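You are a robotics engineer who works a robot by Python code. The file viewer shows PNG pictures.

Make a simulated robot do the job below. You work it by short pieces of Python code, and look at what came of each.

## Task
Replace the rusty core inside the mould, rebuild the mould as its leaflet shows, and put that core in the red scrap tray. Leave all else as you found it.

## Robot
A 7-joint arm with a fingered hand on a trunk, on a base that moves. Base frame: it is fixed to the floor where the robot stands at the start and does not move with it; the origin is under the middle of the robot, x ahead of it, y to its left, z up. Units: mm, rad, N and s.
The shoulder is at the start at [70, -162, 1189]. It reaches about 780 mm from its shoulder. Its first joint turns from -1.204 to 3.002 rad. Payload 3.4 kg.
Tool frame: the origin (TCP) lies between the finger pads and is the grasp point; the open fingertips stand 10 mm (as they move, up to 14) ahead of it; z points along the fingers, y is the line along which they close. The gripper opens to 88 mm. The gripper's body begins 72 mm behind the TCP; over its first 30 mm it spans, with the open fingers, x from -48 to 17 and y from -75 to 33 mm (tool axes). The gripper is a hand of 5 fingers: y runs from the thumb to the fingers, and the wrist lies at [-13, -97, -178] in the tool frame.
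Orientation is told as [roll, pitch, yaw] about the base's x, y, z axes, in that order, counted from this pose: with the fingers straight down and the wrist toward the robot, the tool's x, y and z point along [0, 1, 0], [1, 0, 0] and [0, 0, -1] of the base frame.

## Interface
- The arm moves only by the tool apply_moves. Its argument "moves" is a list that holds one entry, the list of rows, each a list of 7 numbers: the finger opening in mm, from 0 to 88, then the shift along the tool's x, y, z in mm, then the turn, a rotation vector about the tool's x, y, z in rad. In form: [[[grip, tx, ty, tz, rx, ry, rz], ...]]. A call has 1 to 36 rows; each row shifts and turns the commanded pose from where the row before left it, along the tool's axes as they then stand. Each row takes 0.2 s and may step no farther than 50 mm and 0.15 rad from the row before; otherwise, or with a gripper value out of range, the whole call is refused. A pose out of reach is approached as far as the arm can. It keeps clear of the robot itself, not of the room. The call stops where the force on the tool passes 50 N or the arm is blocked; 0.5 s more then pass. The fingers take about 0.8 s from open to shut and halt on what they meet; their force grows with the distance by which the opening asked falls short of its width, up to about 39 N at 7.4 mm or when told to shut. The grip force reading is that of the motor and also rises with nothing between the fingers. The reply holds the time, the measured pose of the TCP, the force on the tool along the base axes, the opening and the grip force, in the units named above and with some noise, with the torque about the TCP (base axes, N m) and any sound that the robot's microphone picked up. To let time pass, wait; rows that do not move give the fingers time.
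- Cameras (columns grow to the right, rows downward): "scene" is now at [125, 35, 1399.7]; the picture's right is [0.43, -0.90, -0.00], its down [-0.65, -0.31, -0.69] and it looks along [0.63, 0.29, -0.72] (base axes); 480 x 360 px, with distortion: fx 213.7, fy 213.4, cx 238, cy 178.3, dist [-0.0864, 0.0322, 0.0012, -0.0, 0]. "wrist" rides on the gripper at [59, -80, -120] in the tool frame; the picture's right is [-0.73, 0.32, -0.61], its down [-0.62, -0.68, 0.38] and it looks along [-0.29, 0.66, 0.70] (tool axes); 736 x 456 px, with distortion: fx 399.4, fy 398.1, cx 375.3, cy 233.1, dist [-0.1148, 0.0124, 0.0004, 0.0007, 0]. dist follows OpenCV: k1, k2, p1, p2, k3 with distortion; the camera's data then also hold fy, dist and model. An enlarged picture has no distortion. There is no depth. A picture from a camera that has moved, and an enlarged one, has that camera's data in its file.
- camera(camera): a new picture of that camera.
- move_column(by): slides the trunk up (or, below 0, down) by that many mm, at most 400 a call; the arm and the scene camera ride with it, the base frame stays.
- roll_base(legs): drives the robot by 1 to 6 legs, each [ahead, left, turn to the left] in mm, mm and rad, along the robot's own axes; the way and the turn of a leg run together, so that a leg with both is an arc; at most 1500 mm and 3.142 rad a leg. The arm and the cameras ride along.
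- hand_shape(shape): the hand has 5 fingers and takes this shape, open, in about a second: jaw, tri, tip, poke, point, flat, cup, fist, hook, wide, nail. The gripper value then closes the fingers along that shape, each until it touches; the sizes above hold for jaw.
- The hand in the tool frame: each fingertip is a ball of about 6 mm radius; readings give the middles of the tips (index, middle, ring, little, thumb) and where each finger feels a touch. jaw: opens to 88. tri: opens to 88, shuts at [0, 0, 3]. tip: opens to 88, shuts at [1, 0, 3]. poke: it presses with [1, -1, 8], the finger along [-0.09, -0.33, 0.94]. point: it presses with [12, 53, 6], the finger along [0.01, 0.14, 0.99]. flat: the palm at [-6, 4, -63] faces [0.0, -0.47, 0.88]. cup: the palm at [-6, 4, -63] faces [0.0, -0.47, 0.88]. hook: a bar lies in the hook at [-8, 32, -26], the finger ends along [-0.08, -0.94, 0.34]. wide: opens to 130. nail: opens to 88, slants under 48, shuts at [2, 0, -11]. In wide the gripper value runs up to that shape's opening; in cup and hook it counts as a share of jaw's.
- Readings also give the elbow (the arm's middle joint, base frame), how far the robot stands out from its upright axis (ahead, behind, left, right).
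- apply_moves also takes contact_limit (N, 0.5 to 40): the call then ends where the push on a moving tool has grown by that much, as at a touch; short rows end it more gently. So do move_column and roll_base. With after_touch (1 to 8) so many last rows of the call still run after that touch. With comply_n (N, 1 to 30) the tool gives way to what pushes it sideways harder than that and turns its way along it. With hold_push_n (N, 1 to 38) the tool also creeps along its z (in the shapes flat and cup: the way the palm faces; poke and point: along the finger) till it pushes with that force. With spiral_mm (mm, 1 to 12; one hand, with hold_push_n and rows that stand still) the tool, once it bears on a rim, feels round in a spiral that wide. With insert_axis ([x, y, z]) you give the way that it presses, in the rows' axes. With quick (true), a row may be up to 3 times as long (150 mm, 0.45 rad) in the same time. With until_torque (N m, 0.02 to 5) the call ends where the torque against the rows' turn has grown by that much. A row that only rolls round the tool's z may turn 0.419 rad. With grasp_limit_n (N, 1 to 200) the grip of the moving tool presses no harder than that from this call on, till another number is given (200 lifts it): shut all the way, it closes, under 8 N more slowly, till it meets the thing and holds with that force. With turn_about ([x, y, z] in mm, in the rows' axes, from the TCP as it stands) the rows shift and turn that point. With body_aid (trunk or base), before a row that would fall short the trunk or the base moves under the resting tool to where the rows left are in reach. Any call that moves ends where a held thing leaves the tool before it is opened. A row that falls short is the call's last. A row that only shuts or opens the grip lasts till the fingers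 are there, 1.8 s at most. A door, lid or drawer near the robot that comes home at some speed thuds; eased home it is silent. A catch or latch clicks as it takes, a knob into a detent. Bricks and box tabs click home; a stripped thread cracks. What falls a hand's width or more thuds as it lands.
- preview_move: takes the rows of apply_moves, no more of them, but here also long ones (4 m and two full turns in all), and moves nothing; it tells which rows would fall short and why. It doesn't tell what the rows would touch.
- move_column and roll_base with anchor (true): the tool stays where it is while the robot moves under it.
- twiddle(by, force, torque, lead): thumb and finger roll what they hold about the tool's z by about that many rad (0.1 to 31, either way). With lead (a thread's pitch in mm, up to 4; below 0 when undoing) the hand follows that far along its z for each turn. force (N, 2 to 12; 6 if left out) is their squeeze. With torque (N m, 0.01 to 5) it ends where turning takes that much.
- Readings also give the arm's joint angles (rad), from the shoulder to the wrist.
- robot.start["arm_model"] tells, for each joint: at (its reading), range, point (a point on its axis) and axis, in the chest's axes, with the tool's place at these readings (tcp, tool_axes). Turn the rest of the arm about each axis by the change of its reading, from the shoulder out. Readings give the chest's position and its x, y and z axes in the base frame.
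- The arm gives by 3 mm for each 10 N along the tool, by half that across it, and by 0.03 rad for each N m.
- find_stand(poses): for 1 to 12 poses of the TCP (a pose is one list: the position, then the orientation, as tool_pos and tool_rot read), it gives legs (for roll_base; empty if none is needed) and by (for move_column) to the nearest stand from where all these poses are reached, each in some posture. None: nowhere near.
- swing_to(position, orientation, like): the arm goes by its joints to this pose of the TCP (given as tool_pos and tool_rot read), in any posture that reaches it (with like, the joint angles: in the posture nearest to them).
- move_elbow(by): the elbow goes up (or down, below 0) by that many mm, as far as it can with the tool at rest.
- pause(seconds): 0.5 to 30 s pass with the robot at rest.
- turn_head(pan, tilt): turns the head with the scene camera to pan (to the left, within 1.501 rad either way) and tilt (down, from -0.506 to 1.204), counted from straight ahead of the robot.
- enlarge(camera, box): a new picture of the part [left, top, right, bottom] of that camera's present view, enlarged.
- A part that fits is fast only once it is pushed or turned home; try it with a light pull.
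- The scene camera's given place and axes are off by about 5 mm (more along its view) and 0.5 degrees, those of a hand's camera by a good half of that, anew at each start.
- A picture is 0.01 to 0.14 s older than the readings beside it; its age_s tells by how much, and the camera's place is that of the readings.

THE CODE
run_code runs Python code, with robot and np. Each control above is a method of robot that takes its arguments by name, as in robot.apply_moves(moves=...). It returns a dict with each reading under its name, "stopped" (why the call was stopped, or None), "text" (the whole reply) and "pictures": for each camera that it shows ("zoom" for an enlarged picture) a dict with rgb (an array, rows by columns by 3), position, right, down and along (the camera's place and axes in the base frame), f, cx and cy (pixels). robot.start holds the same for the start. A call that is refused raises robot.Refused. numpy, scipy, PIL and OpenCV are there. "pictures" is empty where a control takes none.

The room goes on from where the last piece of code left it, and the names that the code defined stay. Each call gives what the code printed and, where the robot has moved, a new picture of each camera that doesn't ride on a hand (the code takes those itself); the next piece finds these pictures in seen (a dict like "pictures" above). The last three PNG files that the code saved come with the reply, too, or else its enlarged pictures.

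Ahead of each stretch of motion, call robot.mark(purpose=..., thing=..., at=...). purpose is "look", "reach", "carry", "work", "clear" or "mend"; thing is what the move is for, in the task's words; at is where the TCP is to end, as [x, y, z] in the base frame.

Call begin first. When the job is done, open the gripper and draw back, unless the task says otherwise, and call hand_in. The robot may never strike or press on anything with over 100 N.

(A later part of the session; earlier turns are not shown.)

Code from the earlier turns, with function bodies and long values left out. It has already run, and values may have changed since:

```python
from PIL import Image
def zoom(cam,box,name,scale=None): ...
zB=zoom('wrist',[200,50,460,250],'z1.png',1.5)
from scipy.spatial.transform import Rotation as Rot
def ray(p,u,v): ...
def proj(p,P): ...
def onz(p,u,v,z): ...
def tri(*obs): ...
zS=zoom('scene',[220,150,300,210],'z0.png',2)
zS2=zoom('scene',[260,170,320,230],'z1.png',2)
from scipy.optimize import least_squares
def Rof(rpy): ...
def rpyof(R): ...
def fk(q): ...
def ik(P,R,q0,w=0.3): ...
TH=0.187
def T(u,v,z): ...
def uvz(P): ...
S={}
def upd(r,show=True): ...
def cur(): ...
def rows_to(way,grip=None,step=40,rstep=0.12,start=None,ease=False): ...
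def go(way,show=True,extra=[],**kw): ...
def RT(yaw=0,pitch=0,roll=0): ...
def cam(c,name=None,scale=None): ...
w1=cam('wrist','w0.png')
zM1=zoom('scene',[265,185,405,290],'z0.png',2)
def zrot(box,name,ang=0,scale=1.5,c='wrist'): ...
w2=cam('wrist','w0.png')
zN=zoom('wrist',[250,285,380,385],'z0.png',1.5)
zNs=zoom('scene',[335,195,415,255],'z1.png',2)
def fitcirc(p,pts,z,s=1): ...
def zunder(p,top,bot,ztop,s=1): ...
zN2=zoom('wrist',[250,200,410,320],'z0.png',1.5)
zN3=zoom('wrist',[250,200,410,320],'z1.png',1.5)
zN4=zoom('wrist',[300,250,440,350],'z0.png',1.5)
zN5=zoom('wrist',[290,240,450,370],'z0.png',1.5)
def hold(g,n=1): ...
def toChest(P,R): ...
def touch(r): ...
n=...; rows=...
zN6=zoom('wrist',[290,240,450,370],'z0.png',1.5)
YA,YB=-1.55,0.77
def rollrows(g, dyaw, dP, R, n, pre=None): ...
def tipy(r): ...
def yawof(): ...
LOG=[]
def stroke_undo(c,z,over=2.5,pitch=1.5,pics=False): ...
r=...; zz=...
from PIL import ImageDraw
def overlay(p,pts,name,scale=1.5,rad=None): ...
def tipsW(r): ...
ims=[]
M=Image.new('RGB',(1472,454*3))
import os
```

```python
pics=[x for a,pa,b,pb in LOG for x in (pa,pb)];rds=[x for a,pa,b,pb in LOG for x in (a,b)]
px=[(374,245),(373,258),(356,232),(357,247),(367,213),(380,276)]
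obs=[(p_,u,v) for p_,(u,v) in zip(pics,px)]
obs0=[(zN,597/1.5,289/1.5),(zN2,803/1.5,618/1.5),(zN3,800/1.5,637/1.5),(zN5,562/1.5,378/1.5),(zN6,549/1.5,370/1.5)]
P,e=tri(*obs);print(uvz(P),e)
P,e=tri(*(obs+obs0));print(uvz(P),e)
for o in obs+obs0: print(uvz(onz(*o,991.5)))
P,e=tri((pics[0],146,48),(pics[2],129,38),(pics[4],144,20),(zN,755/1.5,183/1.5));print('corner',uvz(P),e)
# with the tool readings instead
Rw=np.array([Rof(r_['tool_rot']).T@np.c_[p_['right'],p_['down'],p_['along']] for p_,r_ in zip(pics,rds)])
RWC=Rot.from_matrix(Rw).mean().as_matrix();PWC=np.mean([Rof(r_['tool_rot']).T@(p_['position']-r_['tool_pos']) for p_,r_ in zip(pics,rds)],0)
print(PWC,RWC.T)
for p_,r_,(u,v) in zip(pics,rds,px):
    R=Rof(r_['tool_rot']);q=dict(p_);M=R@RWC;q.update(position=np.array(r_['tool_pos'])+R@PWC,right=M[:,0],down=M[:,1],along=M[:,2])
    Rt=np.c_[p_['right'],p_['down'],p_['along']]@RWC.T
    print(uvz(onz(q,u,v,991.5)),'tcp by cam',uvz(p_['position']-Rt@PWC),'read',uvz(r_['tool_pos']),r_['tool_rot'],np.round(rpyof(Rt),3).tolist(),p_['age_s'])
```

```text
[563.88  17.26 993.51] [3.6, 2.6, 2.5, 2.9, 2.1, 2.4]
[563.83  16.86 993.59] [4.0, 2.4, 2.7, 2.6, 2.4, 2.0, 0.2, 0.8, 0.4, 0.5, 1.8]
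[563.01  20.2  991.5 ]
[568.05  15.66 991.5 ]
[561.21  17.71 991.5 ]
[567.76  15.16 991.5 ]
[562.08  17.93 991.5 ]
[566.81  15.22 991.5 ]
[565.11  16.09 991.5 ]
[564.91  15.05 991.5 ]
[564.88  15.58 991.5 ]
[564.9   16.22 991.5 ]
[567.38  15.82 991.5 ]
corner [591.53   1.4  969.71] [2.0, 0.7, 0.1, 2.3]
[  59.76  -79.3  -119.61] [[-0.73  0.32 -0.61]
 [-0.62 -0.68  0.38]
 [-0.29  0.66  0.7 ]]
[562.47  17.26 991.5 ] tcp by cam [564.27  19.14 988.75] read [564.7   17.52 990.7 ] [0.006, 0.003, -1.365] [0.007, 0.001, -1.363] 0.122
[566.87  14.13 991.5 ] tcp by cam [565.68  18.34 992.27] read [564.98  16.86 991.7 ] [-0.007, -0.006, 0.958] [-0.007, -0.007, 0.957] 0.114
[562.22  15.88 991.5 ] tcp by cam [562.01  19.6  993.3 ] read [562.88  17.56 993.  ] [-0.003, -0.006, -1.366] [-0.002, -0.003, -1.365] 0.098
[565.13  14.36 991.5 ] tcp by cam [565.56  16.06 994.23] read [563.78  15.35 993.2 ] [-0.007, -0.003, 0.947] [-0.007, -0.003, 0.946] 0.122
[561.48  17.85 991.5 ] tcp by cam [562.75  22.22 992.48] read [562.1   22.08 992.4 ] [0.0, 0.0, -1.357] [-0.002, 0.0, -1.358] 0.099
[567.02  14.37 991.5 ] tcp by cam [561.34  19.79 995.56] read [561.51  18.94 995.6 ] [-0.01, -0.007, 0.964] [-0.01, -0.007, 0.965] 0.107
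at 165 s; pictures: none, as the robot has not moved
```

```python
C={'P':T(562.7,22.1,995.5),'R':RT(0.77,-0.002,-0.004)}
def advance(rows):
    P,R=C['P'].copy(),C['R'].copy()
    for w in rows:
        P=P+R@np.array(w[1:4]);R=R@Rot.from_rotvec(w[4:7]).as_matrix()
    C['P'],C['R']=P,R;S['gcmd']=rows[-1][0]
def run(rows,show=True,**kw):
    r=robot.apply_moves(moves=[rows],**kw);advance(rows);upd(r,show)
    if r['stopped']:
        C['P'],C['R']=cur();print('STOPPED',r['stopped'])
    elif show:
        print('   err',uvz(np.array(r['tool_pos'])-C['P']),np.round(Rot.from_matrix(Rof(r['tool_rot'])@C['R'].T).as_rotvec(),3).tolist())
    return r
def path(way,**k): return rows_to(way,start=(C['P'],C['R']),**k)
def cyaw(): return rpyof(C['R'])[2]-TH
def stroke_undo(c,z,over=2.5,pitch=1.5,pics=False):
    dP=T(c[0],c[1],z)-C['P']
    a=run(hold(42)+rollrows(42,YA-cyaw(),dP,C['R'],9)+hold(0),False,grasp_limit_n=10)
    pa=robot.enlarge(camera='wrist',box=[290,240,450,370])['pictures']['zoom'] if pics else None
    if a['stopped']: return None
    ea=uvz(np.array(a['tool_pos'])-C['P'])
    n=11;up=over+pitch*(YB-YA)/6.283
    r=run([[0,0,0,-up/n,0,0,-(YB-YA)/n]]*n+hold(0,3),False)
    pb=robot.enlarge(camera='wrist',box=[290,240,450,370])['pictures']['zoom'] if pics else None
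    mf=np.array(r['mean force'])
    print('t',r['time_s'],'z',round(z,1),'A',ea,np.round(tipy(a),1),'B',uvz(np.array(r['tool_pos'])-C['P']),np.round(tipy(r),1),np.round(np.array(r['tool_rot'])-[0,0,TH],3).tolist(),'F',uvz(mf),r['stopped'])
    LOG.append((a,pa,r,pb))
    return r
zz=991.0
for i in range(4):
    r=stroke_undo((564.2,17.8),zz,pics=True);zz+=0.554
    if r is None or r['stopped'] or r['mean force'][2]>-1.4: break
Image.fromarray(LOG[-1][1]['rgb']).resize((1104,681)).save('z0.png');Image.fromarray(LOG[-1][3]['rgb']).resize((1104,681)).save('z1.png')
```

```text
t 173.4 z 991.0 A [ 0.37 -0.46  0.1 ] [-0.6 38.6] B [-0.03 -1.   -1.05] [ 0.1 38. ] [-0.003, -0.008, 0.768] F [ 0.01 -1.22 -5.72] None
t 181.6 z 991.6 A [ 0.43 -1.18  0.25] [-0.5 38.8] B [-0.61  0.74  1.09] [-0.2 38.9] [-0.003, -0.004, 0.771] F [ 0.58 -0.73 -0.9 ] None
at 182 s; pictures: scene, z0.png, z1.png
```

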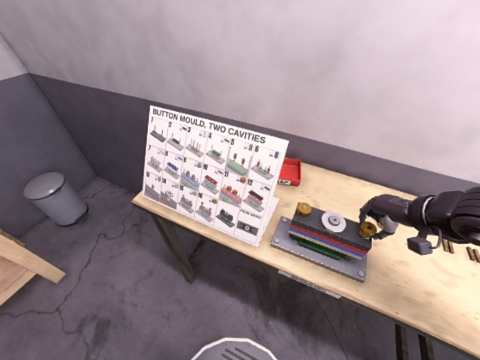

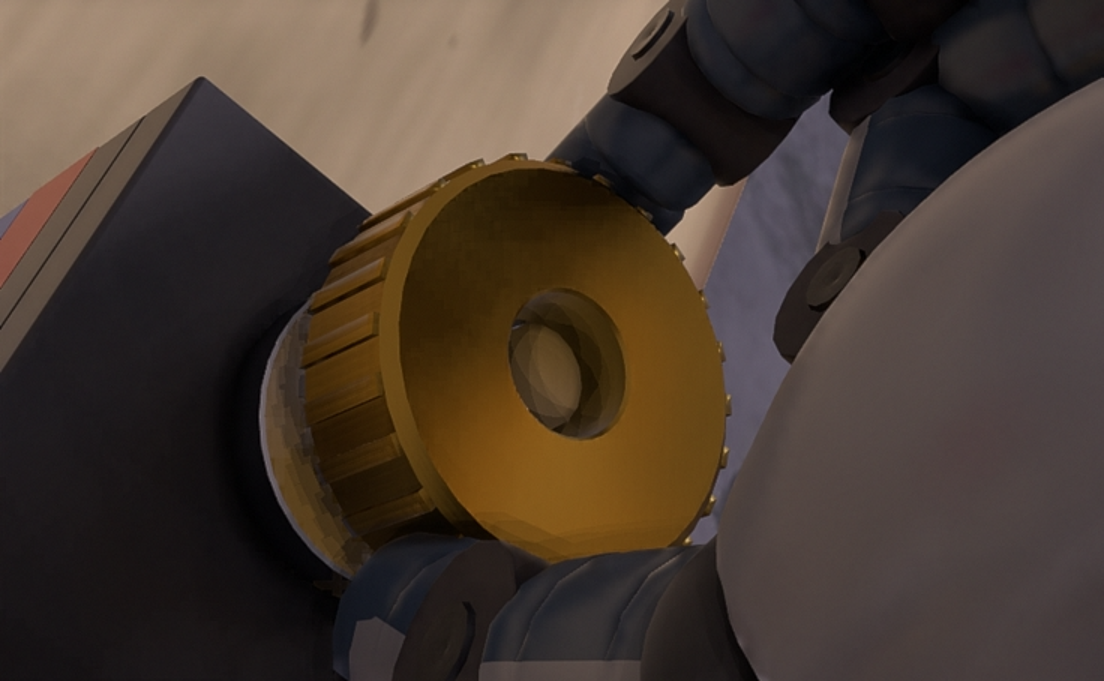

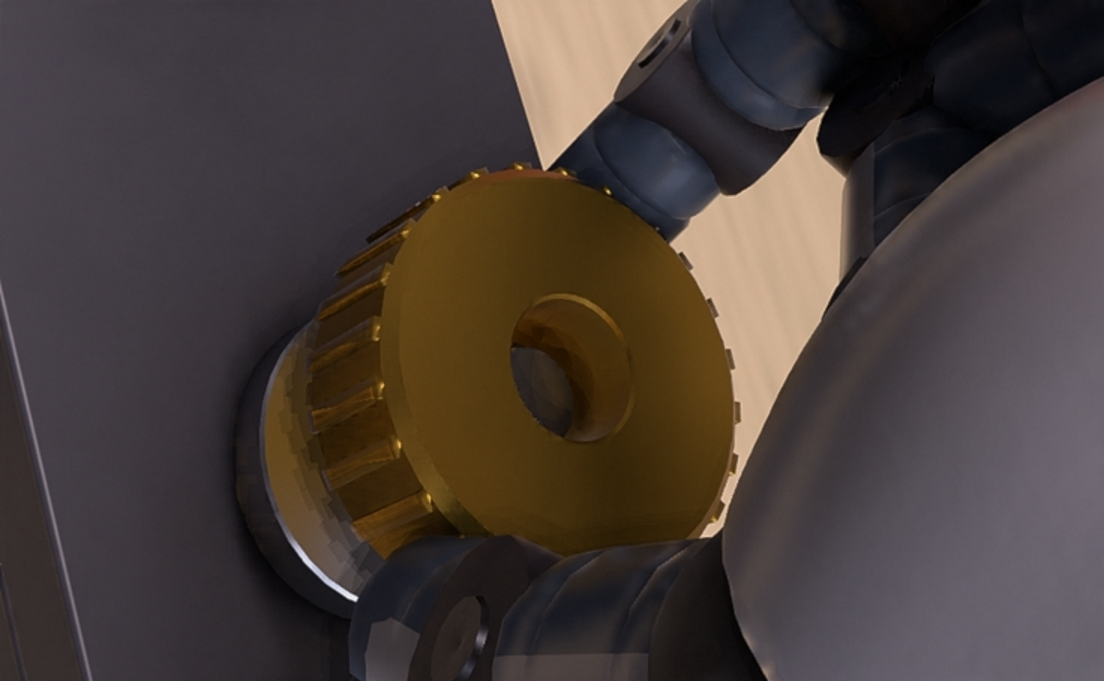

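```python
nutR_free=dict(P=C['P'].copy(),R=C['R'].copy())
print(uvz(C['P']))
robot.mark(purpose='carry',thing='right nut of the mould',at=T(505,-90,852).tolist())
r=run(path([(T(564.2,17.8,1014),RT(0.77),0,5)]),contact_limit=5)
zN7=zoom('wrist',[230,240,450,400],'z0.png',1.5)
zNs7=zoom('scene',[330,195,410,255],'z1.png',2)
```

```text
[564.19  17.8  994.61]
t 182.9 stop: None | uvz [ 564.19   17.52 1015.3 ] rot [0.0, 0.003, 0.772] F [1.2, 0.9, -1.8] Tq [-0.01, -0.01, 0.02] w 26.6 gf 10.2
   > touch: [[-0.6, 15.2, 3.2], -, -, -, [0.6, -15.8, 2.9]]
   > joints allow a turn about the tool's z of: [2.618, 0.0]
   err [-0.01 -0.28  1.3 ] [-0.002, 0.002, 0.002]
at 183 s; pictures: scene, z0.png, z1.png
```

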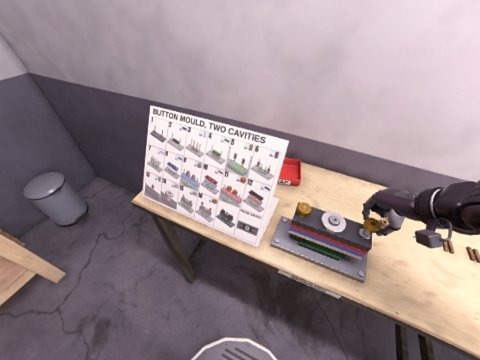

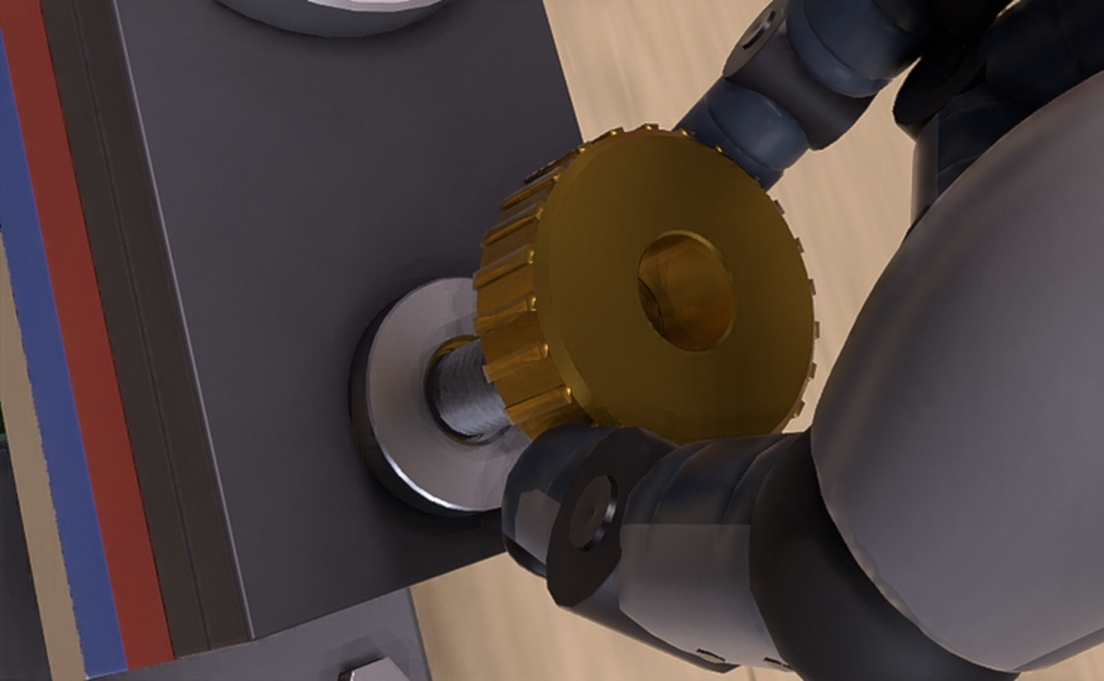

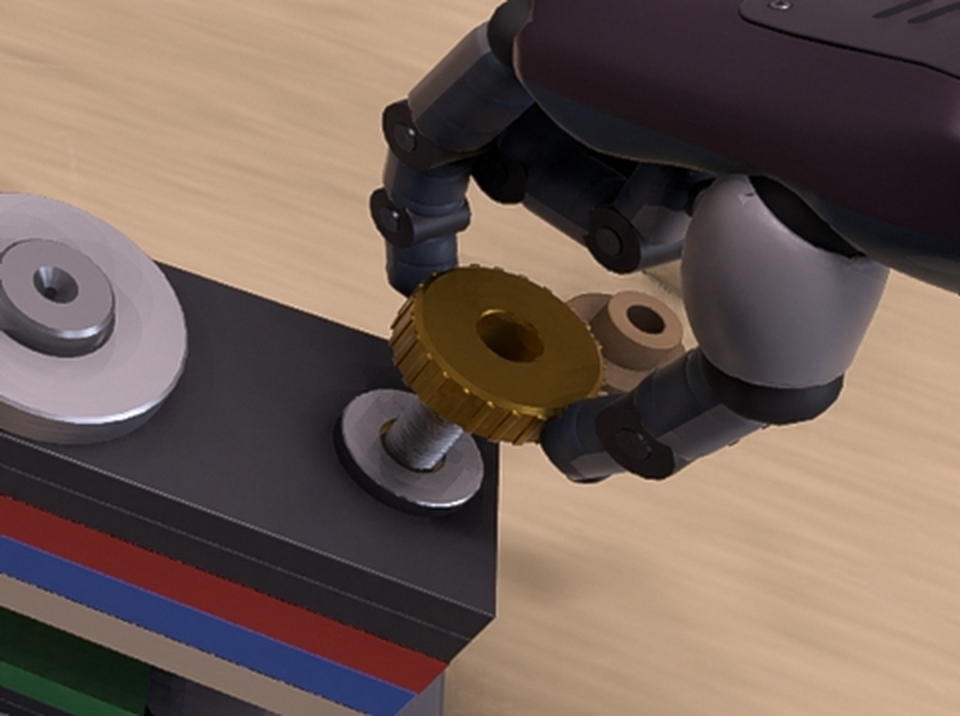

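```python
def pv(rows):
    t=robot.preview_move(moves=[rows])['text'].split('\n')[0];print(t);return t.startswith('every')
rows=path([(T(545,-35,1012),RT(0.5),0,30),(T(515,-82,970),RT(0.25),0,35),(T(505,-90,900),RT(0.1),0,40),(T(505,-90,862),RT(0.1),0,20)])
if pv(rows):
    r=run(rows);print(r['joint angles'],r['elbow'])
    r=run(path([(T(505,-90,844),RT(0.1),0,2)]),contact_limit=2.5)
    print(r['fingertips'])
    zT1=zoom('wrist',[230,220,450,400],'z0.png',1.5)
```

```text
every row is in reach
t 185.2 stop: None | uvz [503.64 -92.75 861.9 ] rot [0.004, 0.0, 0.103] F [0.7, -0.2, -1.2] Tq [0.01, 0.01, 0.0] w 26.7 gf 10.0
   > touch: [[0.3, 15.1, 2.6], -, -, -, [1.0, -16.8, 2.2]]
   > joints allow a turn about the tool's z of: [0.524, -0.524]
   err [-1.36 -2.75 -0.1 ] [0.004, 0.001, 0.003]
[1.515, 1.279, -2.145, 2.292, -2.751, 0.895, -1.714] [339.1, -250.9, 1163.1]
t 187.1 stop: stopped in row 7: the force on the tool changed by as much as was asked; the commanded pose now lies on the row's line, as far along as the tool got | uvz [503.76 -91.04 852.6 ] rot [0.004, 0.0, 0.103] F [0.9, 0.2, -1.0] Tq [0.02, 0.0, -0.04] w 26.6 gf 9.9
   > touch: [[-0.5, 15.7, 2.6], -, -, -, [0.5, -15.9, 2.3]]
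   > joints allow a turn about the tool's z of: [0.524, -0.524]
   > stopped in row 7: the force on the tool changed by as much as was asked; the commanded pose now lies on the row's line, as far along as the tool got
STOPPED stopped in row 7: the force on the tool changed by as much as was asked; the commanded pose now lies on the row's line, as far along as the tool got
[[0.5, 18.0, 2.7], [-6.7, -0.7, -48.9], [-21.0, -3.5, -55.4], [-31.1, -4.5, -58.7], [0.4, -19.9, 2.5]]
at 187 s; pictures: scene, z0.png
```

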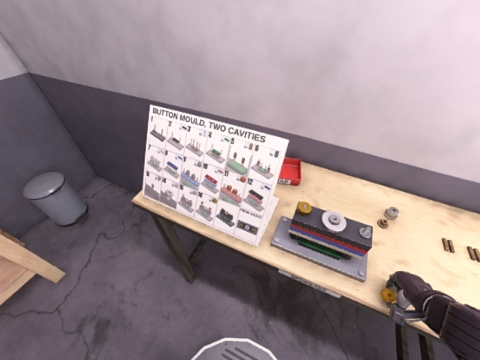

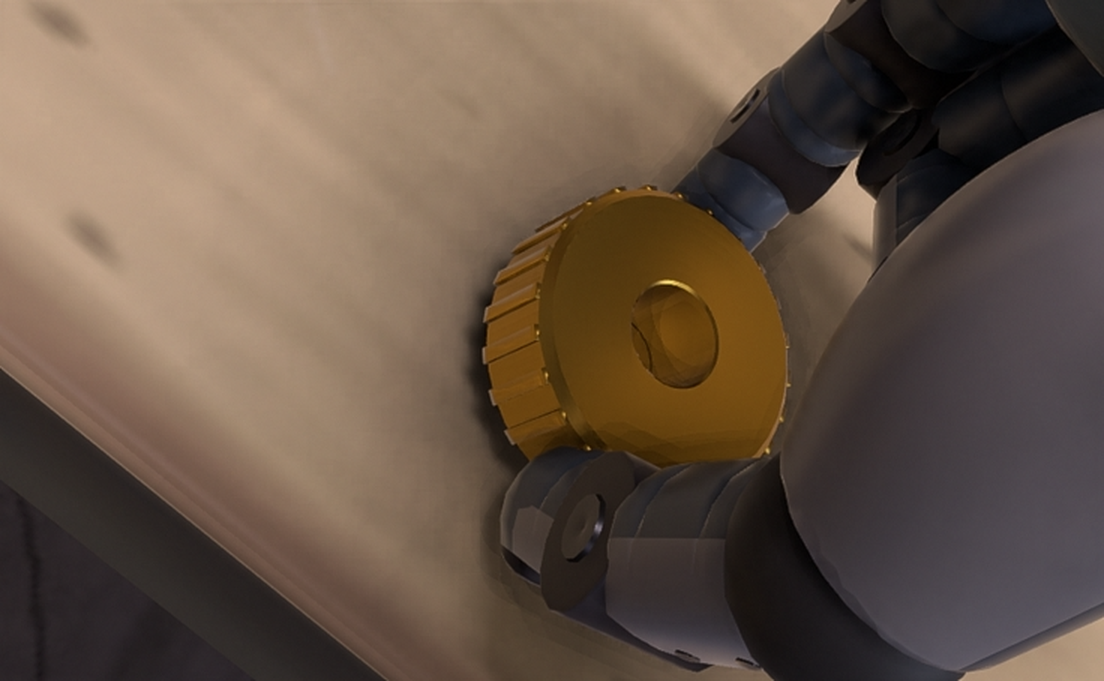

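```python
def run(rows,show=True,**kw):
    P0,R0_=C['P'].copy(),C['R'].copy()
    r=robot.apply_moves(moves=[rows],**kw);upd(r,show)
    if r['stopped']:
        # commanded pose lies on the rows' line, as far as the tool got
        M,RM=cur();M=M-C.get('bias',0);best=None;P,R=P0,R0_
        for w in rows:
            for s in np.linspace(0,1,41):
                Pq=P+s*(R@np.array(w[1:4]));Rq=R@Rot.from_rotvec(s*np.array(w[4:7])).as_matrix()
                d=np.linalg.norm(Pq-M)**2+(100*np.linalg.norm(Rot.from_matrix(Rq.T@RM).as_rotvec()))**2
                if best is None or d<best[0]: best=(d,Pq,Rq,w[0])
            P,R=Pq,Rq
        C['P'],C['R']=best[1],best[2];S['gcmd']=best[3]
        if show: print('   C',uvz(C['P']))
    else:
        advance(rows)
        if show: print('   err',uvz(np.array(r['tool_pos'])-C['P']),np.round(Rot.from_matrix(Rof(r['tool_rot'])@C['R'].T).as_rotvec(),3).tolist())
    return r
def upd(r,show=True):
    S.update({k:v for k,v in r.items() if k not in('pictures',)})
    if show:
        print('t',r.get('time_s'),'| uvz',uvz(r['tool_pos']),'rot',np.round(np.array(r['tool_rot'])-[0,0,TH],3).tolist(),'F',uvz(r.get('contact_force')),'Tq',uvz(r.get('torque')),'w',r.get('width'),'gf',r.get('gripper_force'))
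        std=('time_s','tool_pos','tool_rot','contact_force','torque','width','gripper_force','shape','fingertips','joint angles','elbow','trunk travel','robot x','stands out','chest','head pan','joints allow')
        for l in r['text'].split('\n'):
            if not l.startswith(std) and l.strip(): print('   >',l)
    return r
C['P']=T(505,-90,852.4);C['R']=RT(0.1)
s2=cam('scene')
P,e=tri((w1,489,116),(s2,288.5,141));print('leaflet top right',uvz(P),e)
P,e=tri((w1,308,288),(s2,256.5,247));print('leaflet bottom right',uvz(P),e)
nutR_spot=dict(P=T(505,-90,851.8),R=RT(0.1))
r=run(path([(nutR_spot['P'],None,0)]),False)
robot.mark(purpose='clear',thing='right nut of the mould',at=T(505,-90,900).tolist())
r=run(hold(44))
zT2=zoom('wrist',[230,220,450,400],'z0.png',1.5)
robot.mark(purpose='reach',thing='left nut of the mould',at=T(564.8,162,986.5).tolist())
rows=path([(T(505,-90,880),None,46,28),(T(508,-80,980),RT(0.05),46,45),(T(525,-30,1035),RT(0),46,40),(T(560,120,1040),RT(-0.6),46,35),(T(564.8,162,1015),RT(-1.0),46,25)])
if pv(rows):
    r=run(rows);print(r['joint angles'],r['elbow'])
    zL1=zoom('wrist',[230,220,450,400],'z1.png',1.5)
```

```text
leaflet top right [ 637.96  242.1  1107.42] [1.6, 1.6]
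leaflet bottom right [493.28 244.24 847.6 ] [2.4, 2.4]
t 189.3 | uvz [503.98 -91.49 853.8 ] rot [0.004, 0.0, 0.103] F [-0.38  0.68 -0.2 ] Tq [-0.02  0.01  0.03] w 44.3 gf 0.1
   > mean force: [-0.08, -0.17, 0.19]
   err [-1.02 -1.49  2.  ] [0.004, 0.001, 0.003]
every row is in reach
t 193.1 | uvz [ 563.77  162.12 1016.7 ] rot [-0.002, 0.001, -1.0] F [-0.66  1.35  0.4 ] Tq [-0.02  0.02  0.01] w 45.0 gf 0.1
   err [-1.03  0.12  1.7 ] [-0.001, 0.002, 0.0]
[2.171, -0.087, -2.224, 1.728, -1.358, 1.415, -0.579] [423.2, 112.0, 1343.0]
at 193 s; pictures: scene, z0.png, z1.png
```

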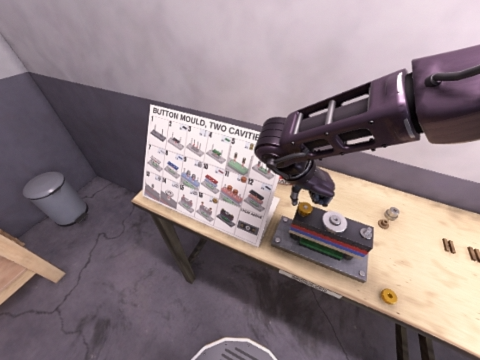

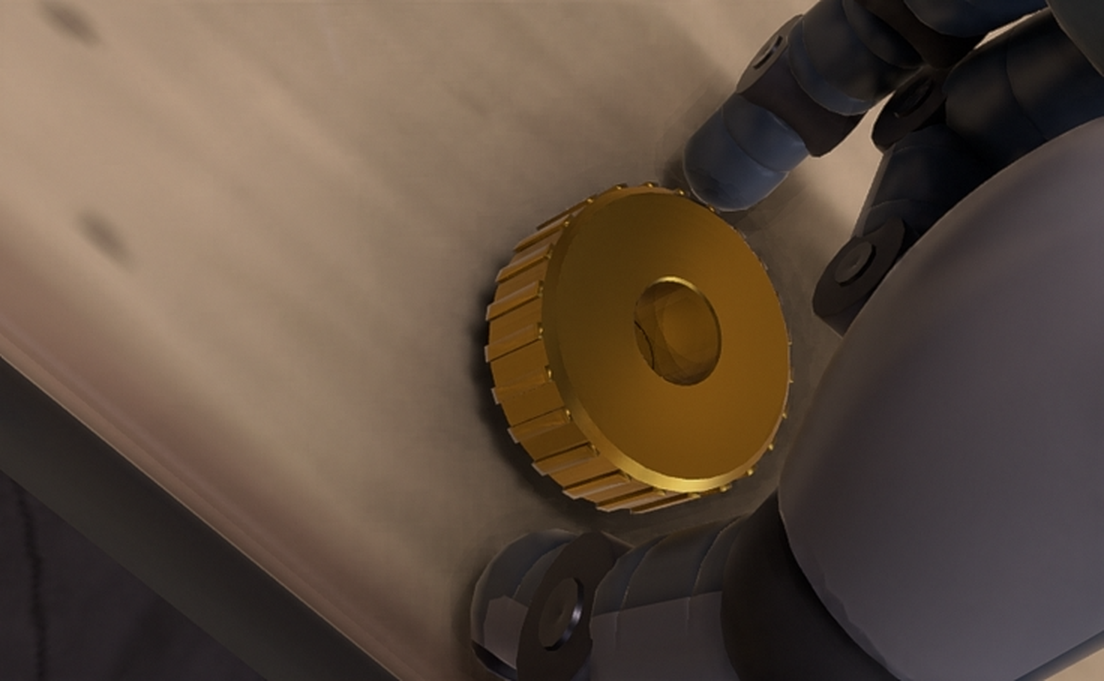

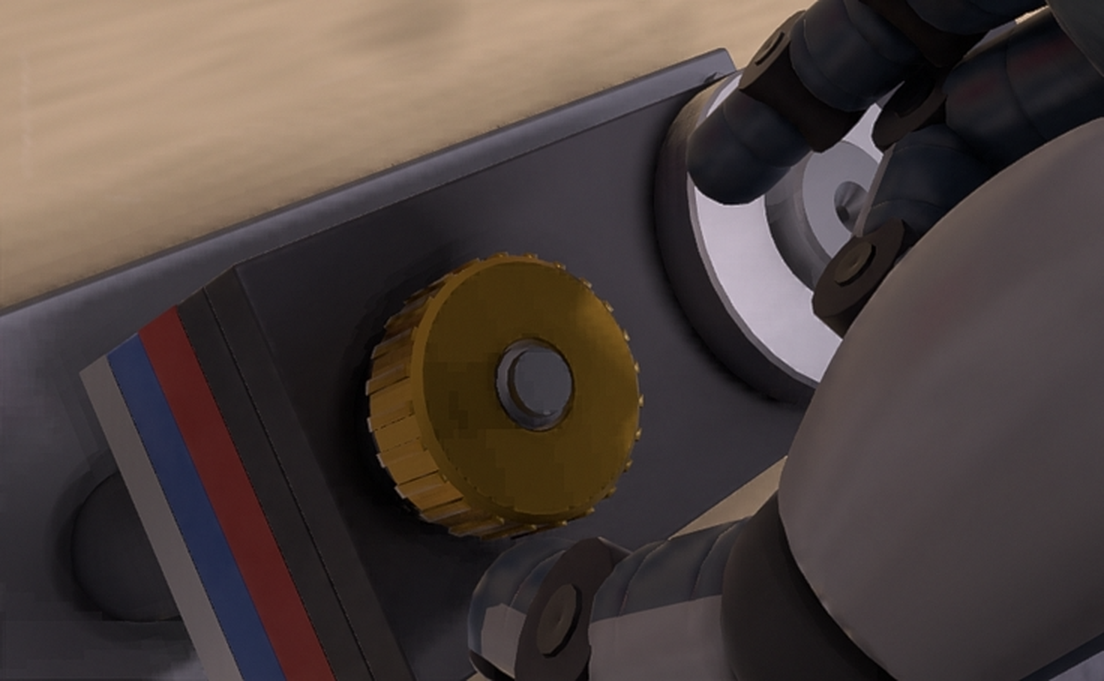

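```python
C['P']=C['P']+[0,0,1.3];nutR_spot['P']=nutR_spot['P']+[0,0,1.3]
OB=[]  # (cam, epoch, pic, point, u, v)
def ob(c,ep,p_,n,u,v,s=1): OB.append((c,ep,p_,n,(u-(s-1)/2)/s,(v-(s-1)/2)/s))
ob('s',0,zS,'sR',658,246,2);ob('w',0,zB,'sR',813,353,1.5);ob('s',1,zM1,'sR',697,297,2);ob('w',1,zN,'sR',597,289,1.5);ob('s',1,zNs,'sR',394,399,2)
for p_,u,v in obs+obs0[1:]: ob('w',1,p_,'sR',u,v)
ob('w',0,zB,'sL',505,115,1.5);ob('s',1,zM1,'sL',263,147,2);ob('w',1,w2,'sL',49,120);ob('w',1,zL1,'sL',543,381,1.5)
ob('s',0,zS,'FR',703,413,2);ob('w',0,zB,'FR',799,455,1.5);ob('s',1,zM1,'FR',722,424,2);ob('s',1,zNs,'FR',435,614,2);ob('w',1,zN7,'FR',252,639,1.5);ob('s',1,zNs7,'FR',495,614,2)
ob('s',0,zS,'BR',735,250,2);ob('w',1,zN,'BR',755,183,1.5)
for p_,u,v in [(pics[0],146,48),(pics[2],129,38),(pics[4],144,20)]: ob('w',1,p_,'BR',u,v)
ob('w',1,LOG[-1][1],'BR',201,77,1.5)
ob('s',1,zM1,'BL',222,115,2);ob('w',0,zB,'BL',456,83,1.5);ob('w',1,zL1,'BL',235,266,1.5)
ob('s',1,zM1,'FL',178,228,2);ob('w',0,zB,'FL',405,175,1.5)
ob('s',0,zS2,'bFR',371,484,2);ob('w',0,zB,'bFR',679,602,1.5);ob('s',1,zM1,'bFR',651,592,2);ob('w',1,w2,'bFR',249,439)
ob('s',0,zS2,'base',409,584,2);ob('w',0,zB,'base',670,656,1.5);ob('s',1,zM1,'base',666,661,2)
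ob('s',0,zS2,'stand',628,28,2);ob('s',1,zM1,'stand',807,250,2);ob('w',1,zN2,'stand',1049,383,1.5);ob('w',1,zN4,'stand',864,136,1.5);ob('w',1,w2,'stand',392,280);ob('s',1,zNs7,'stand',645,320,2)
ob('w',0,zB,'core',879,347,1.5);ob('s',1,zM1,'core',873,174,2)
ob('w',0,zB,'spr',657,251,1.5);ob('s',1,zM1,'spr',464,229,2);ob('w',1,w2,'spr',185,238);ob('s',1,zNs7,'spr',51,284,2)
def corr(p_,x,base=None):
    M=np.c_[p_['right'],p_['down'],p_['along']];q=dict(p_)
    pos=p_['position']+M@x[:3];M=M@Rot.from_rotvec(x[3:6]).as_matrix()
    if base is not None:
        Rb=Rot.from_rotvec([0,0,base[2]]).as_matrix();pos=Rb@pos+[base[0],base[1],0];M=Rb@M
    q.update(position=pos,right=M[:,0],down=M[:,1],along=M[:,2]);return q
def bundle(cons):
    names=sorted({o[3] for o in OB})
    X0=[tri(*[(o[2],o[4],o[5]) for o in OB if o[3]==n])[0] for n in names]
    def f(x):
        X=dict(zip(names,x[15:].reshape(-1,3)));res=[]
        for c,ep,p_,n,u,v in OB:
            q=corr(p_,x[:6] if c=='w' else x[6:12],x[12:15] if ep==0 else None)
            o,d=ray(q,u,v);w=X[n]-o;L=w@d;e=w-L*d
            res+=list(e/np.hypot(0.7,0.002*L))
        res+=list(x[:3]/2.5)+list(x[3:6]/0.005)+list(x[6:9]/4)+list(x[9:12]/0.008)+list(x[12:14]/2)+[x[14]/0.003]
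        res+=cons({k:uvz(v) for k,v in X.items()})
        return np.array(res)
    s=least_squares(f,np.r_[np.zeros(15),np.ravel(X0)],x_scale=np.r_[[1,1,1,.003,.003,.003]*2,1,1,.003,np.ones(3*len(names))])
    print('cost',s.cost,len(s.fun),'w',s.x[:3],s.x[3:6]*1000,'s',s.x[6:9],s.x[9:12]*1000,'base',s.x[12:15])
    PTS={n:uvz(P) for n,P in zip(names,s.x[15:].reshape(-1,3))}
    for n in names: print(n,PTS[n])
    return s.x[:6],s.x[6:12],PTS
def cons(X): return [(X['sR'][0]-564.0)/0.4,(X['sR'][1]-17.8)/0.4,(X['sR'][2]-X['sL'][2])/0.1,(X['FR'][2]-X['BR'][2])/0.1,(X['FR'][2]-X['BL'][2])/0.1,(X['FR'][2]-X['FL'][2])/0.1,(X['base'][2]-844.5)/1.2]
XW,XS,PTS=bundle(cons)
```

```text
cost 20.31232757698174 187 w [-0.96 -2.52 -1.13] [ 0.34  0.42 -2.67] s [-1.06  0.72 -0.31] [5.67 1.69 3.99] base [0.28 0.34 0.  ]
BL [592.67 179.82 970.28]
BR [593.61   1.45 970.28]
FL [534.86 180.29 970.29]
FR [537.21   0.58 970.29]
bFR [530.6  -20.11 863.91]
base [516.78 -34.07 844.3 ]
core [765.2  -97.86 877.95]
sL [564.8  162.39 993.72]
sR [564.8   18.17 993.72]
spr [565.11  91.05 986.66]
stand [724.34 -78.91 859.98]
at 193 s; pictures: none, as the robot has not moved
```

```python
def W(p_): return corr(p_,XW)
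def Sc(p_): return corr(p_,XS)
YA,YB=-0.9,1.0
cL=(564.4,162.1)
rows=path([(T(*cL,986.5),RT(YA),44,12)])
if pv(rows+[[0,0,0,0,0,0,-(YB-YA)/14]]*14):
    r=run(rows+hold(0)+hold(0),grasp_limit_n=16);print(tipy(r))
    robot.mark(purpose='work',thing='left nut of the mould',at=T(*cL,994).tolist())
    n=12
    r=run([[0,0,0,-0.45/n,0,0,-(YB-YA)/n]]*n+hold(0,3));print(tipy(r),r['joint angles'])
    zL2=zoom('wrist',[290,240,450,370],'z1.png',1.5)
```

```text
every row is in reach
t 195.7 | uvz [564.56 161.46 986.3 ] rot [-0.003, 0.003, -0.901] F [ 0.53 -0.41 -0.1 ] Tq [-0.04 -0.03  0.06] w 24.2 gf 15.8
   > mean force: [0.84, -0.02, 0.47]
   > touch: [[-2.1, 15.4, 2.8], -, -, -, [0.6, -14.7, 1.8]]
   err [ 0.16 -0.64 -0.2 ] [-0.0, 0.004, -0.001]
(0.20000000000000107, 38.2)
t 198.9 | uvz [564.48 161.06 986.  ] rot [0.001, -0.007, 1.009] F [ 3.4  -2.98  0.5 ] Tq [ 0.02 -0.01 -0.06] w 23.5 gf 15.8
   > mean force: [3.4, -1.89, 0.06]
   > touch: [[-0.7, 16.4, 3.2], -, -, -, [-1.5, -14.1, 1.8]]
   err [ 0.08 -1.04 -0.95] [0.007, -0.002, 0.009]
(0.3000000000000007, 38.0) [2.0, 0.483, -2.204, 1.991, -1.815, 0.464, -2.468]
at 199 s; pictures: scene, z1.png
```

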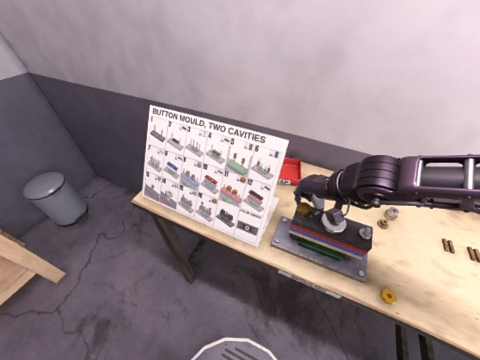

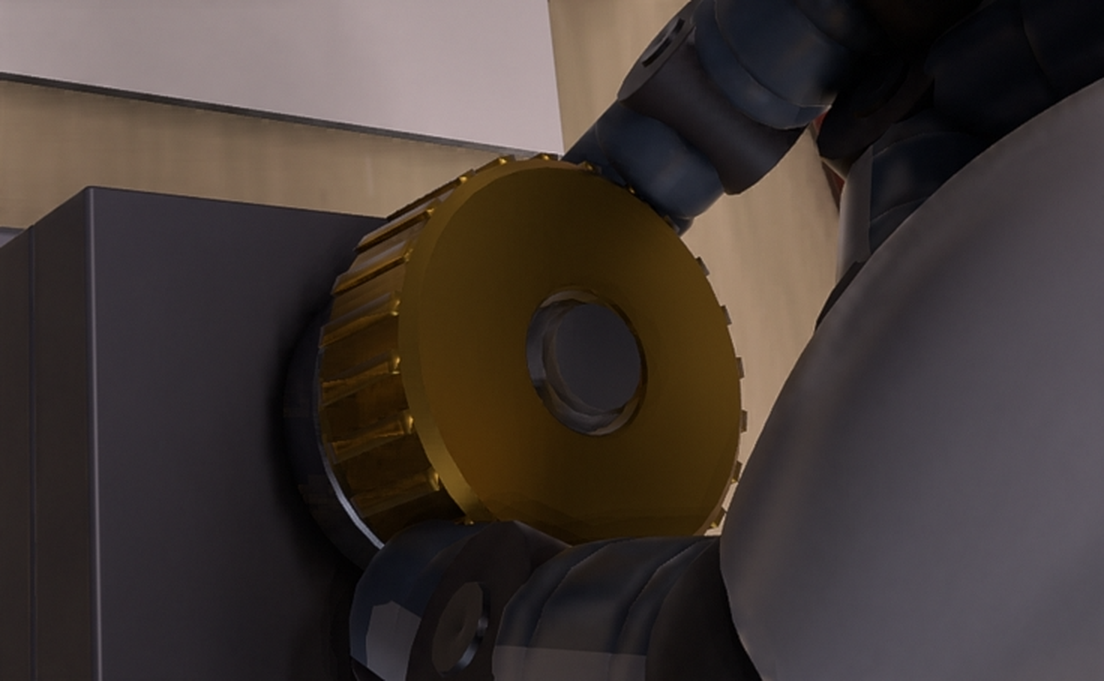

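```python
YA,YB=-0.9,1.1
cL=(565.0,162.0)
zz=986.95
for i in range(12):
    over=0 if i<8 else 2.5
    r=stroke_undo(cL,zz,over=over,pics=(i>=7));zz+=0.477
    if r is None or r['stopped'] or np.linalg.norm(r['mean force'][:2])>7: break
    if over and r['mean force'][2]>-1.6: print('free?');break
zL3=zoom('wrist',[290,240,450,370],'z1.png',1.5)
```

```text
t 206.4 z 987.0 A [ 0.72 -1.37 -1.05] [-1.  37.6] B [-0.52 -2.56 -1.03] [ 0.  39.7] [0.003, -0.001, 1.101] F [0.82 1.58 1.64] None
t 213.9 z 987.4 A [-2.36  0.63  0.17] [ 0.8 39.9] B [-0.55 -1.13 -1.3 ] [ 1.2 38.9] [0.005, -0.001, 1.105] F [1.26 0.07 1.35] None
t 221.6 z 987.9 A [-1.33 -2.   -2.8 ] [-0.1 41.5] B [ 0.53 -1.34 -2.28] [-0.3 38. ] [0.007, -0.001, 1.101] F [1.76 0.15 1.04] None
t 229.1 z 988.4 A [-0.66 -2.23 -1.88] [-0.1 38.4] B [ 0.29 -0.99 -2.46] [-0.5 37.6] [0.0, -0.005, 1.105] F [2.5  0.31 0.66] None
t 236.6 z 988.9 A [-1.38 -1.18 -3.06] [-0.3 38.4] B [-0.14 -1.11 -2.54] [ 0.2 38.1] [0.001, -0.008, 1.105] F [3.84 0.52 0.19] None
t 245.0 z 989.3 A [-2.84 -0.29 -2.53] [ 0.8 39.1] B [-0.39 -1.37 -3.41] [ 0.4 39. ] [-0.001, -0.01, 1.108] F [ 2.89 -2.39  0.83] None
t 252.9 z 989.8 A [-1.4  -0.26 -3.31] [ 0.8 40.2] B [ 0.18 -1.58 -3.39] [-0.5 39.4] [0.002, -0.002, 1.107] F [ 0.69 -0.43  0.23] None
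t 260.4 z 990.3 A [-0.16 -1.21 -3.59] [ 0.3 38. ] B [ 0.17 -1.07 -3.77] [ 0.5 37.6] [0.002, 0.002, 1.106] F [ 2.62 -0.67  0.13] None
t 268.5 z 990.8 A [-0.26 -1.19 -5.37] [ 0.2 38.7] B [ 0.02  0.28 -5.14] [-0.8 39.8] [0.003, 0.006, 1.108] F [ 1.03 -0.25 -7.47] None
t 277.1 z 991.2 A [-1.97 -0.56 -4.54] [-0.8 39.8] B [ 1.22 -0.35 -5.12] [-0.7 40. ] [0.004, -0.006, 1.109] F [ 3.81 -0.32 -3.06] None
t 285.4 z 991.7 A [-1.27 -1.71 -4.52] [-1.2 38.9] B [-0.54 -0.02 -5.6 ] [-0.3 37. ] [0.001, -0.003, 1.113] F [ 2.76  0.58 -1.75] None
t 292.9 z 992.2 A [-1.3  -0.79 -3.8 ] [-0.3 37. ] B [-0.57 -1.74 -3.57] [-0.2 36.8] [0.002, 0.002, 1.106] F [ 0.88  0.18 -0.45] None
free?
at 293 s; pictures: scene, z1.png
```

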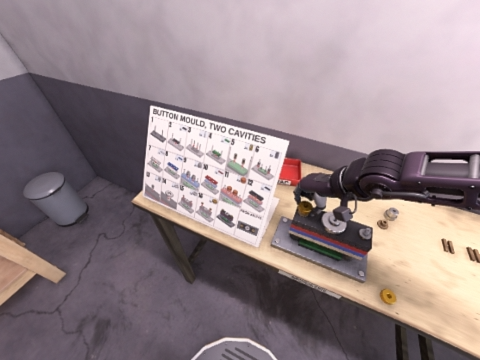

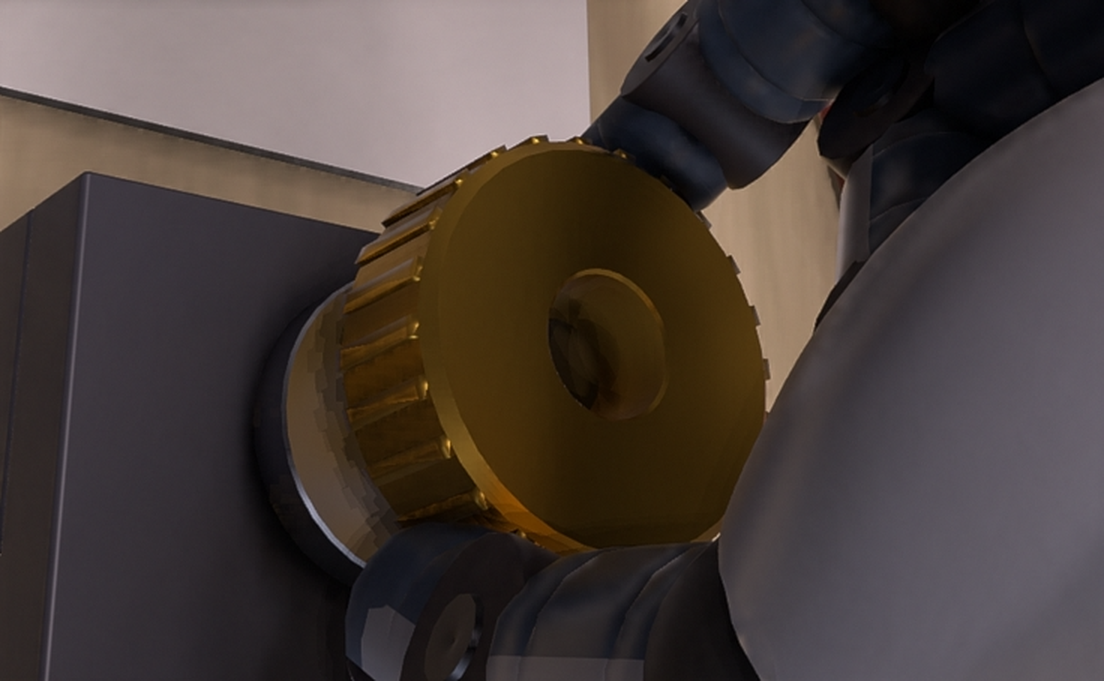

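```python
def quant(rows):
    # round rows to 0.1 mm / 0.001 rad, carrying the remainder along
    P,R=np.zeros(3),np.eye(3);Pq,Rq=np.zeros(3),np.eye(3);out=[]
    for w in rows:
        P=P+R@np.array(w[1:4]);R=R@Rot.from_rotvec(w[4:7]).as_matrix()
        d=np.round(Rq.T@(P-Pq),1) if np.any(np.abs(w[1:4])>1e-9) else np.zeros(3)
        rv=np.round(Rot.from_matrix(Rq.T@R).as_rotvec(),3) if np.any(np.abs(w[4:7])>1e-9) else np.zeros(3)
        if abs(w[4])<1e-12 and abs(w[5])<1e-12: rv[:2]=0
        Pq=Pq+Rq@d;Rq=Rq@Rot.from_rotvec(rv).as_matrix()
        out.append([round(float(w[0]),1)]+[float(x) for x in d]+[float(x) for x in rv])
    return out
_run=run
def run(rows,show=True,**kw): return _run(quant(rows),show,**kw)
C['P']=C['P']+T(-0.3,-0.6,-4.0)
print(uvz(C['P']),cyaw())
nutL_free=dict(P=C['P'].copy(),R=C['R'].copy())
robot.mark(purpose='carry',thing='left nut of the mould',at=T(505,-145,852).tolist())
r=run(path([(C['P']+[0,0,18],None,0,4.5)]),contact_limit=5)
zL4=zoom('wrist',[230,240,450,400],'z0.png',1.5)
```

```text
[564.7  161.4  991.17] 1.1000000000000008
t 294.5 | uvz [ 563.69  160.6  1008.7 ] rot [0.002, 0.002, 1.106] F [ 0.55  0.2  -1.6 ] Tq [ 0.03 -0.01  0.03] w 27.4 gf 9.7
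   > touch: [[-1.1, 16.2, 2.1], -, -, -, [0.2, -15.0, 2.1]]
   err [-1.01 -0.8  -0.47] [-0.001, 0.002, 0.006]
at 295 s; pictures: scene, z0.png
```

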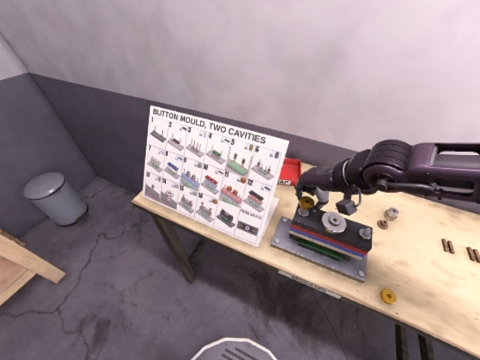

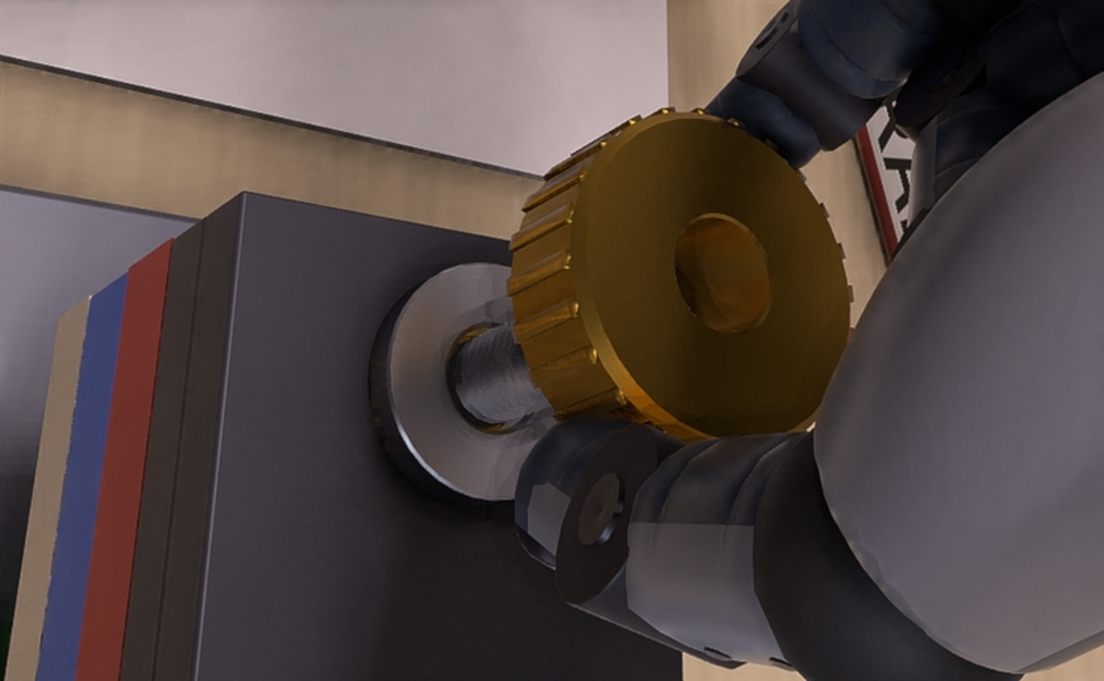

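```python
rows=path([(T(562,140,1028),RT(1.0),0,30),(T(540,0,1028),RT(0.5),0,40),(T(515,-115,985),RT(0.2),0,40),(T(505,-145,900),RT(0.1),0,40),(T(505,-145,859),RT(0.1),0,20)])
if pv(rows):
    r=run(rows);print(r['joint angles'],r['elbow'])
    r=run(path([(T(505,-145,848),RT(0.1),0,1.5)]),contact_limit=2)
    print(r['fingertips'])
    zT3=zoom('wrist',[230,220,450,400],'z0.png',1.5)
```

```text
every row is in reach
t 298.3 | uvz [ 507.64 -145.31  859.6 ] rot [-0.003, 0.002, 0.114] F [-0.29 -0.45 -0.1 ] Tq [-0.01  0.   -0.01] w 27.6 gf 10.1
   > touch: [[-1.0, 16.6, 3.7], -, -, -, [-0.7, -15.0, 1.8]]
   err [ 2.65 -0.34  0.63] [-0.003, 0.001, 0.014]
[1.546, 1.424, -2.147, 2.192, -2.634, 0.721, -1.95] [302.1, -271.3, 1165.1]
t 300.7 | uvz [ 507.35 -145.76  850.6 ] rot [-0.003, 0.002, 0.112] F [ 0.96 -0.28 -0.6 ] Tq [-0.01  0.    0.01] w 26.2 gf 9.8
   > touch: [[1.0, 15.5, 3.1], -, -, -, [-1.2, -15.9, 2.3]]
   > stopped in row 8: the force on the tool changed by as much as was asked; the commanded pose now lies on the row's line, as far along as the tool got
   C [ 504.99 -144.97  850.6 ]
[[-0.2, 17.8, 3.1], [-7.9, -1.2, -48.9], [-21.1, -3.6, -54.6], [-30.3, -3.8, -58.7], [-0.4, -20.3, 2.0]]
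at 301 s; pictures: scene, z0.png
```

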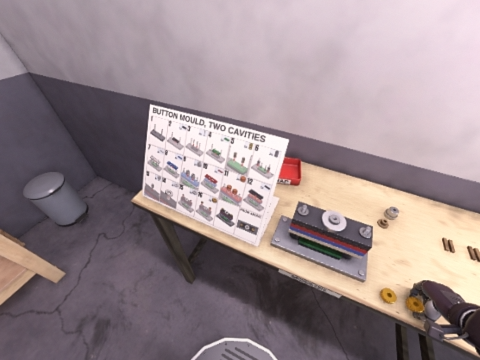

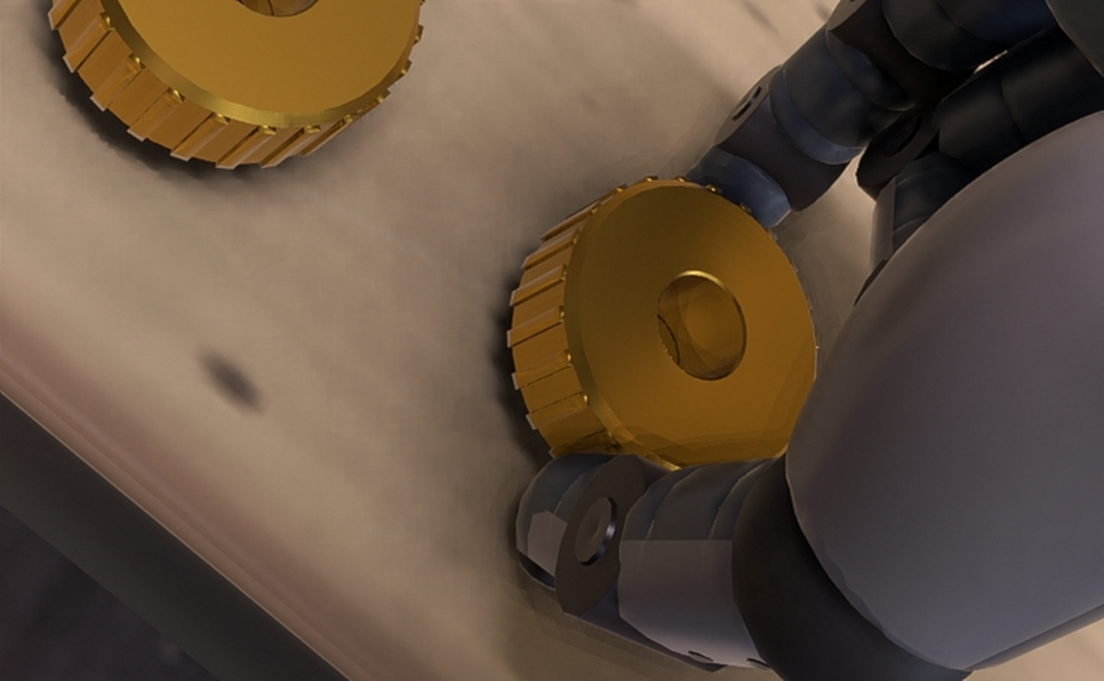

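```python
C['R']=Rot.from_rotvec([0,0,0.010]).as_matrix()@C['R'];C['P']=C['P']+T(1.5,-0.4,0)
nutL_spot=dict(P=C['P'].copy(),R=C['R'].copy())
robot.mark(purpose='clear',thing='left nut of the mould',at=T(506,-145,900).tolist())
r=run([[34,0,0,-0.3,0,0,0],[44,0,0,0,0,0,0],[44,0,0,0,0,0,0]])
zT4=zoom('wrist',[230,220,450,400],'z0.png',1.5)
for z in (974,975,976,977,978):
    print(z,fitcirc(W(zN7),[(465,280),(400,305),(372,360),(372,420),(400,475),(450,506),(490,508)],z,1.5),fitcirc(W(zN7),[(470,338),(435,360),(428,395),(445,430),(480,444)],z,1.5))
print(zunder(W(zN7),(367,400),(350,408),976,1.5))
print(zunder(Sc(zNs7),(375,490),(367,498),976,2))
for z in (978,980,982): print('ring',z,fitcirc(W(w2),[(117,240),(135,203),(178,190),(225,210),(241,255),(222,293),(178,304),(135,285)],z))
for z in (984,986,988): print('sprue',z,fitcirc(W(w2),[(158,240),(168,220),(187,215),(205,224),(212,243),(203,262),(185,267),(166,258)],z))
print(zunder(W(zL1),(693,215),(657,228),980,1.5))
zW=zoom('scene',[285,190,385,265],'z1.png',2)
```

```text
t 302.4 | uvz [ 507.03 -145.81  850.4 ] rot [-0.003, 0.002, 0.112] F [ 0.07 -0.72 -0.2 ] Tq [ 0.01  0.05 -0.02] w 44.3 gf 0.0
   > mean force: [0.32, 0.18, -0.08]
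   err [ 0.54 -0.44 -0.5 ] [-0.003, 0.001, 0.002]
974 (array([566.33,  17.74]), np.float64(25.59), 0.07) (array([566.78,  17.79]), np.float64(11.85), 0.03)
975 (array([565.7 ,  17.68]), np.float64(25.43), 0.07) (array([566.15,  17.73]), np.float64(11.78), 0.03)
976 (array([565.07,  17.62]), np.float64(25.27), 0.07) (array([565.52,  17.67]), np.float64(11.71), 0.03)
977 (array([564.44,  17.56]), np.float64(25.11), 0.07) (array([564.89,  17.61]), np.float64(11.63), 0.03)
978 (array([563.81,  17.5 ]), np.float64(24.96), 0.07) (array([564.26,  17.55]), np.float64(11.56), 0.03)
(array([552.38,  19.63, 976.  ]), np.float64(972.0), np.float64(0.1))
(array([550.96,  24.12, 976.  ]), np.float64(972.6), np.float64(0.1))
ring 978 (array([566.62,  90.53]), np.float64(55.57), 0.33)
ring 980 (array([565.68,  90.41]), np.float64(54.94), 0.32)
ring 982 (array([564.73,  90.3 ]), np.float64(54.31), 0.32)
sprue 984 (array([565.98,  90.52]), np.float64(24.15), 0.32)
sprue 986 (array([565.01,  90.4 ]), np.float64(23.87), 0.32)
sprue 988 (array([564.04,  90.28]), np.float64(23.59), 0.32)
(array([574.3 , 116.71, 980.  ]), np.float64(971.6), np.float64(0.6))
at 302 s; pictures: scene, z0.png, z1.png
```

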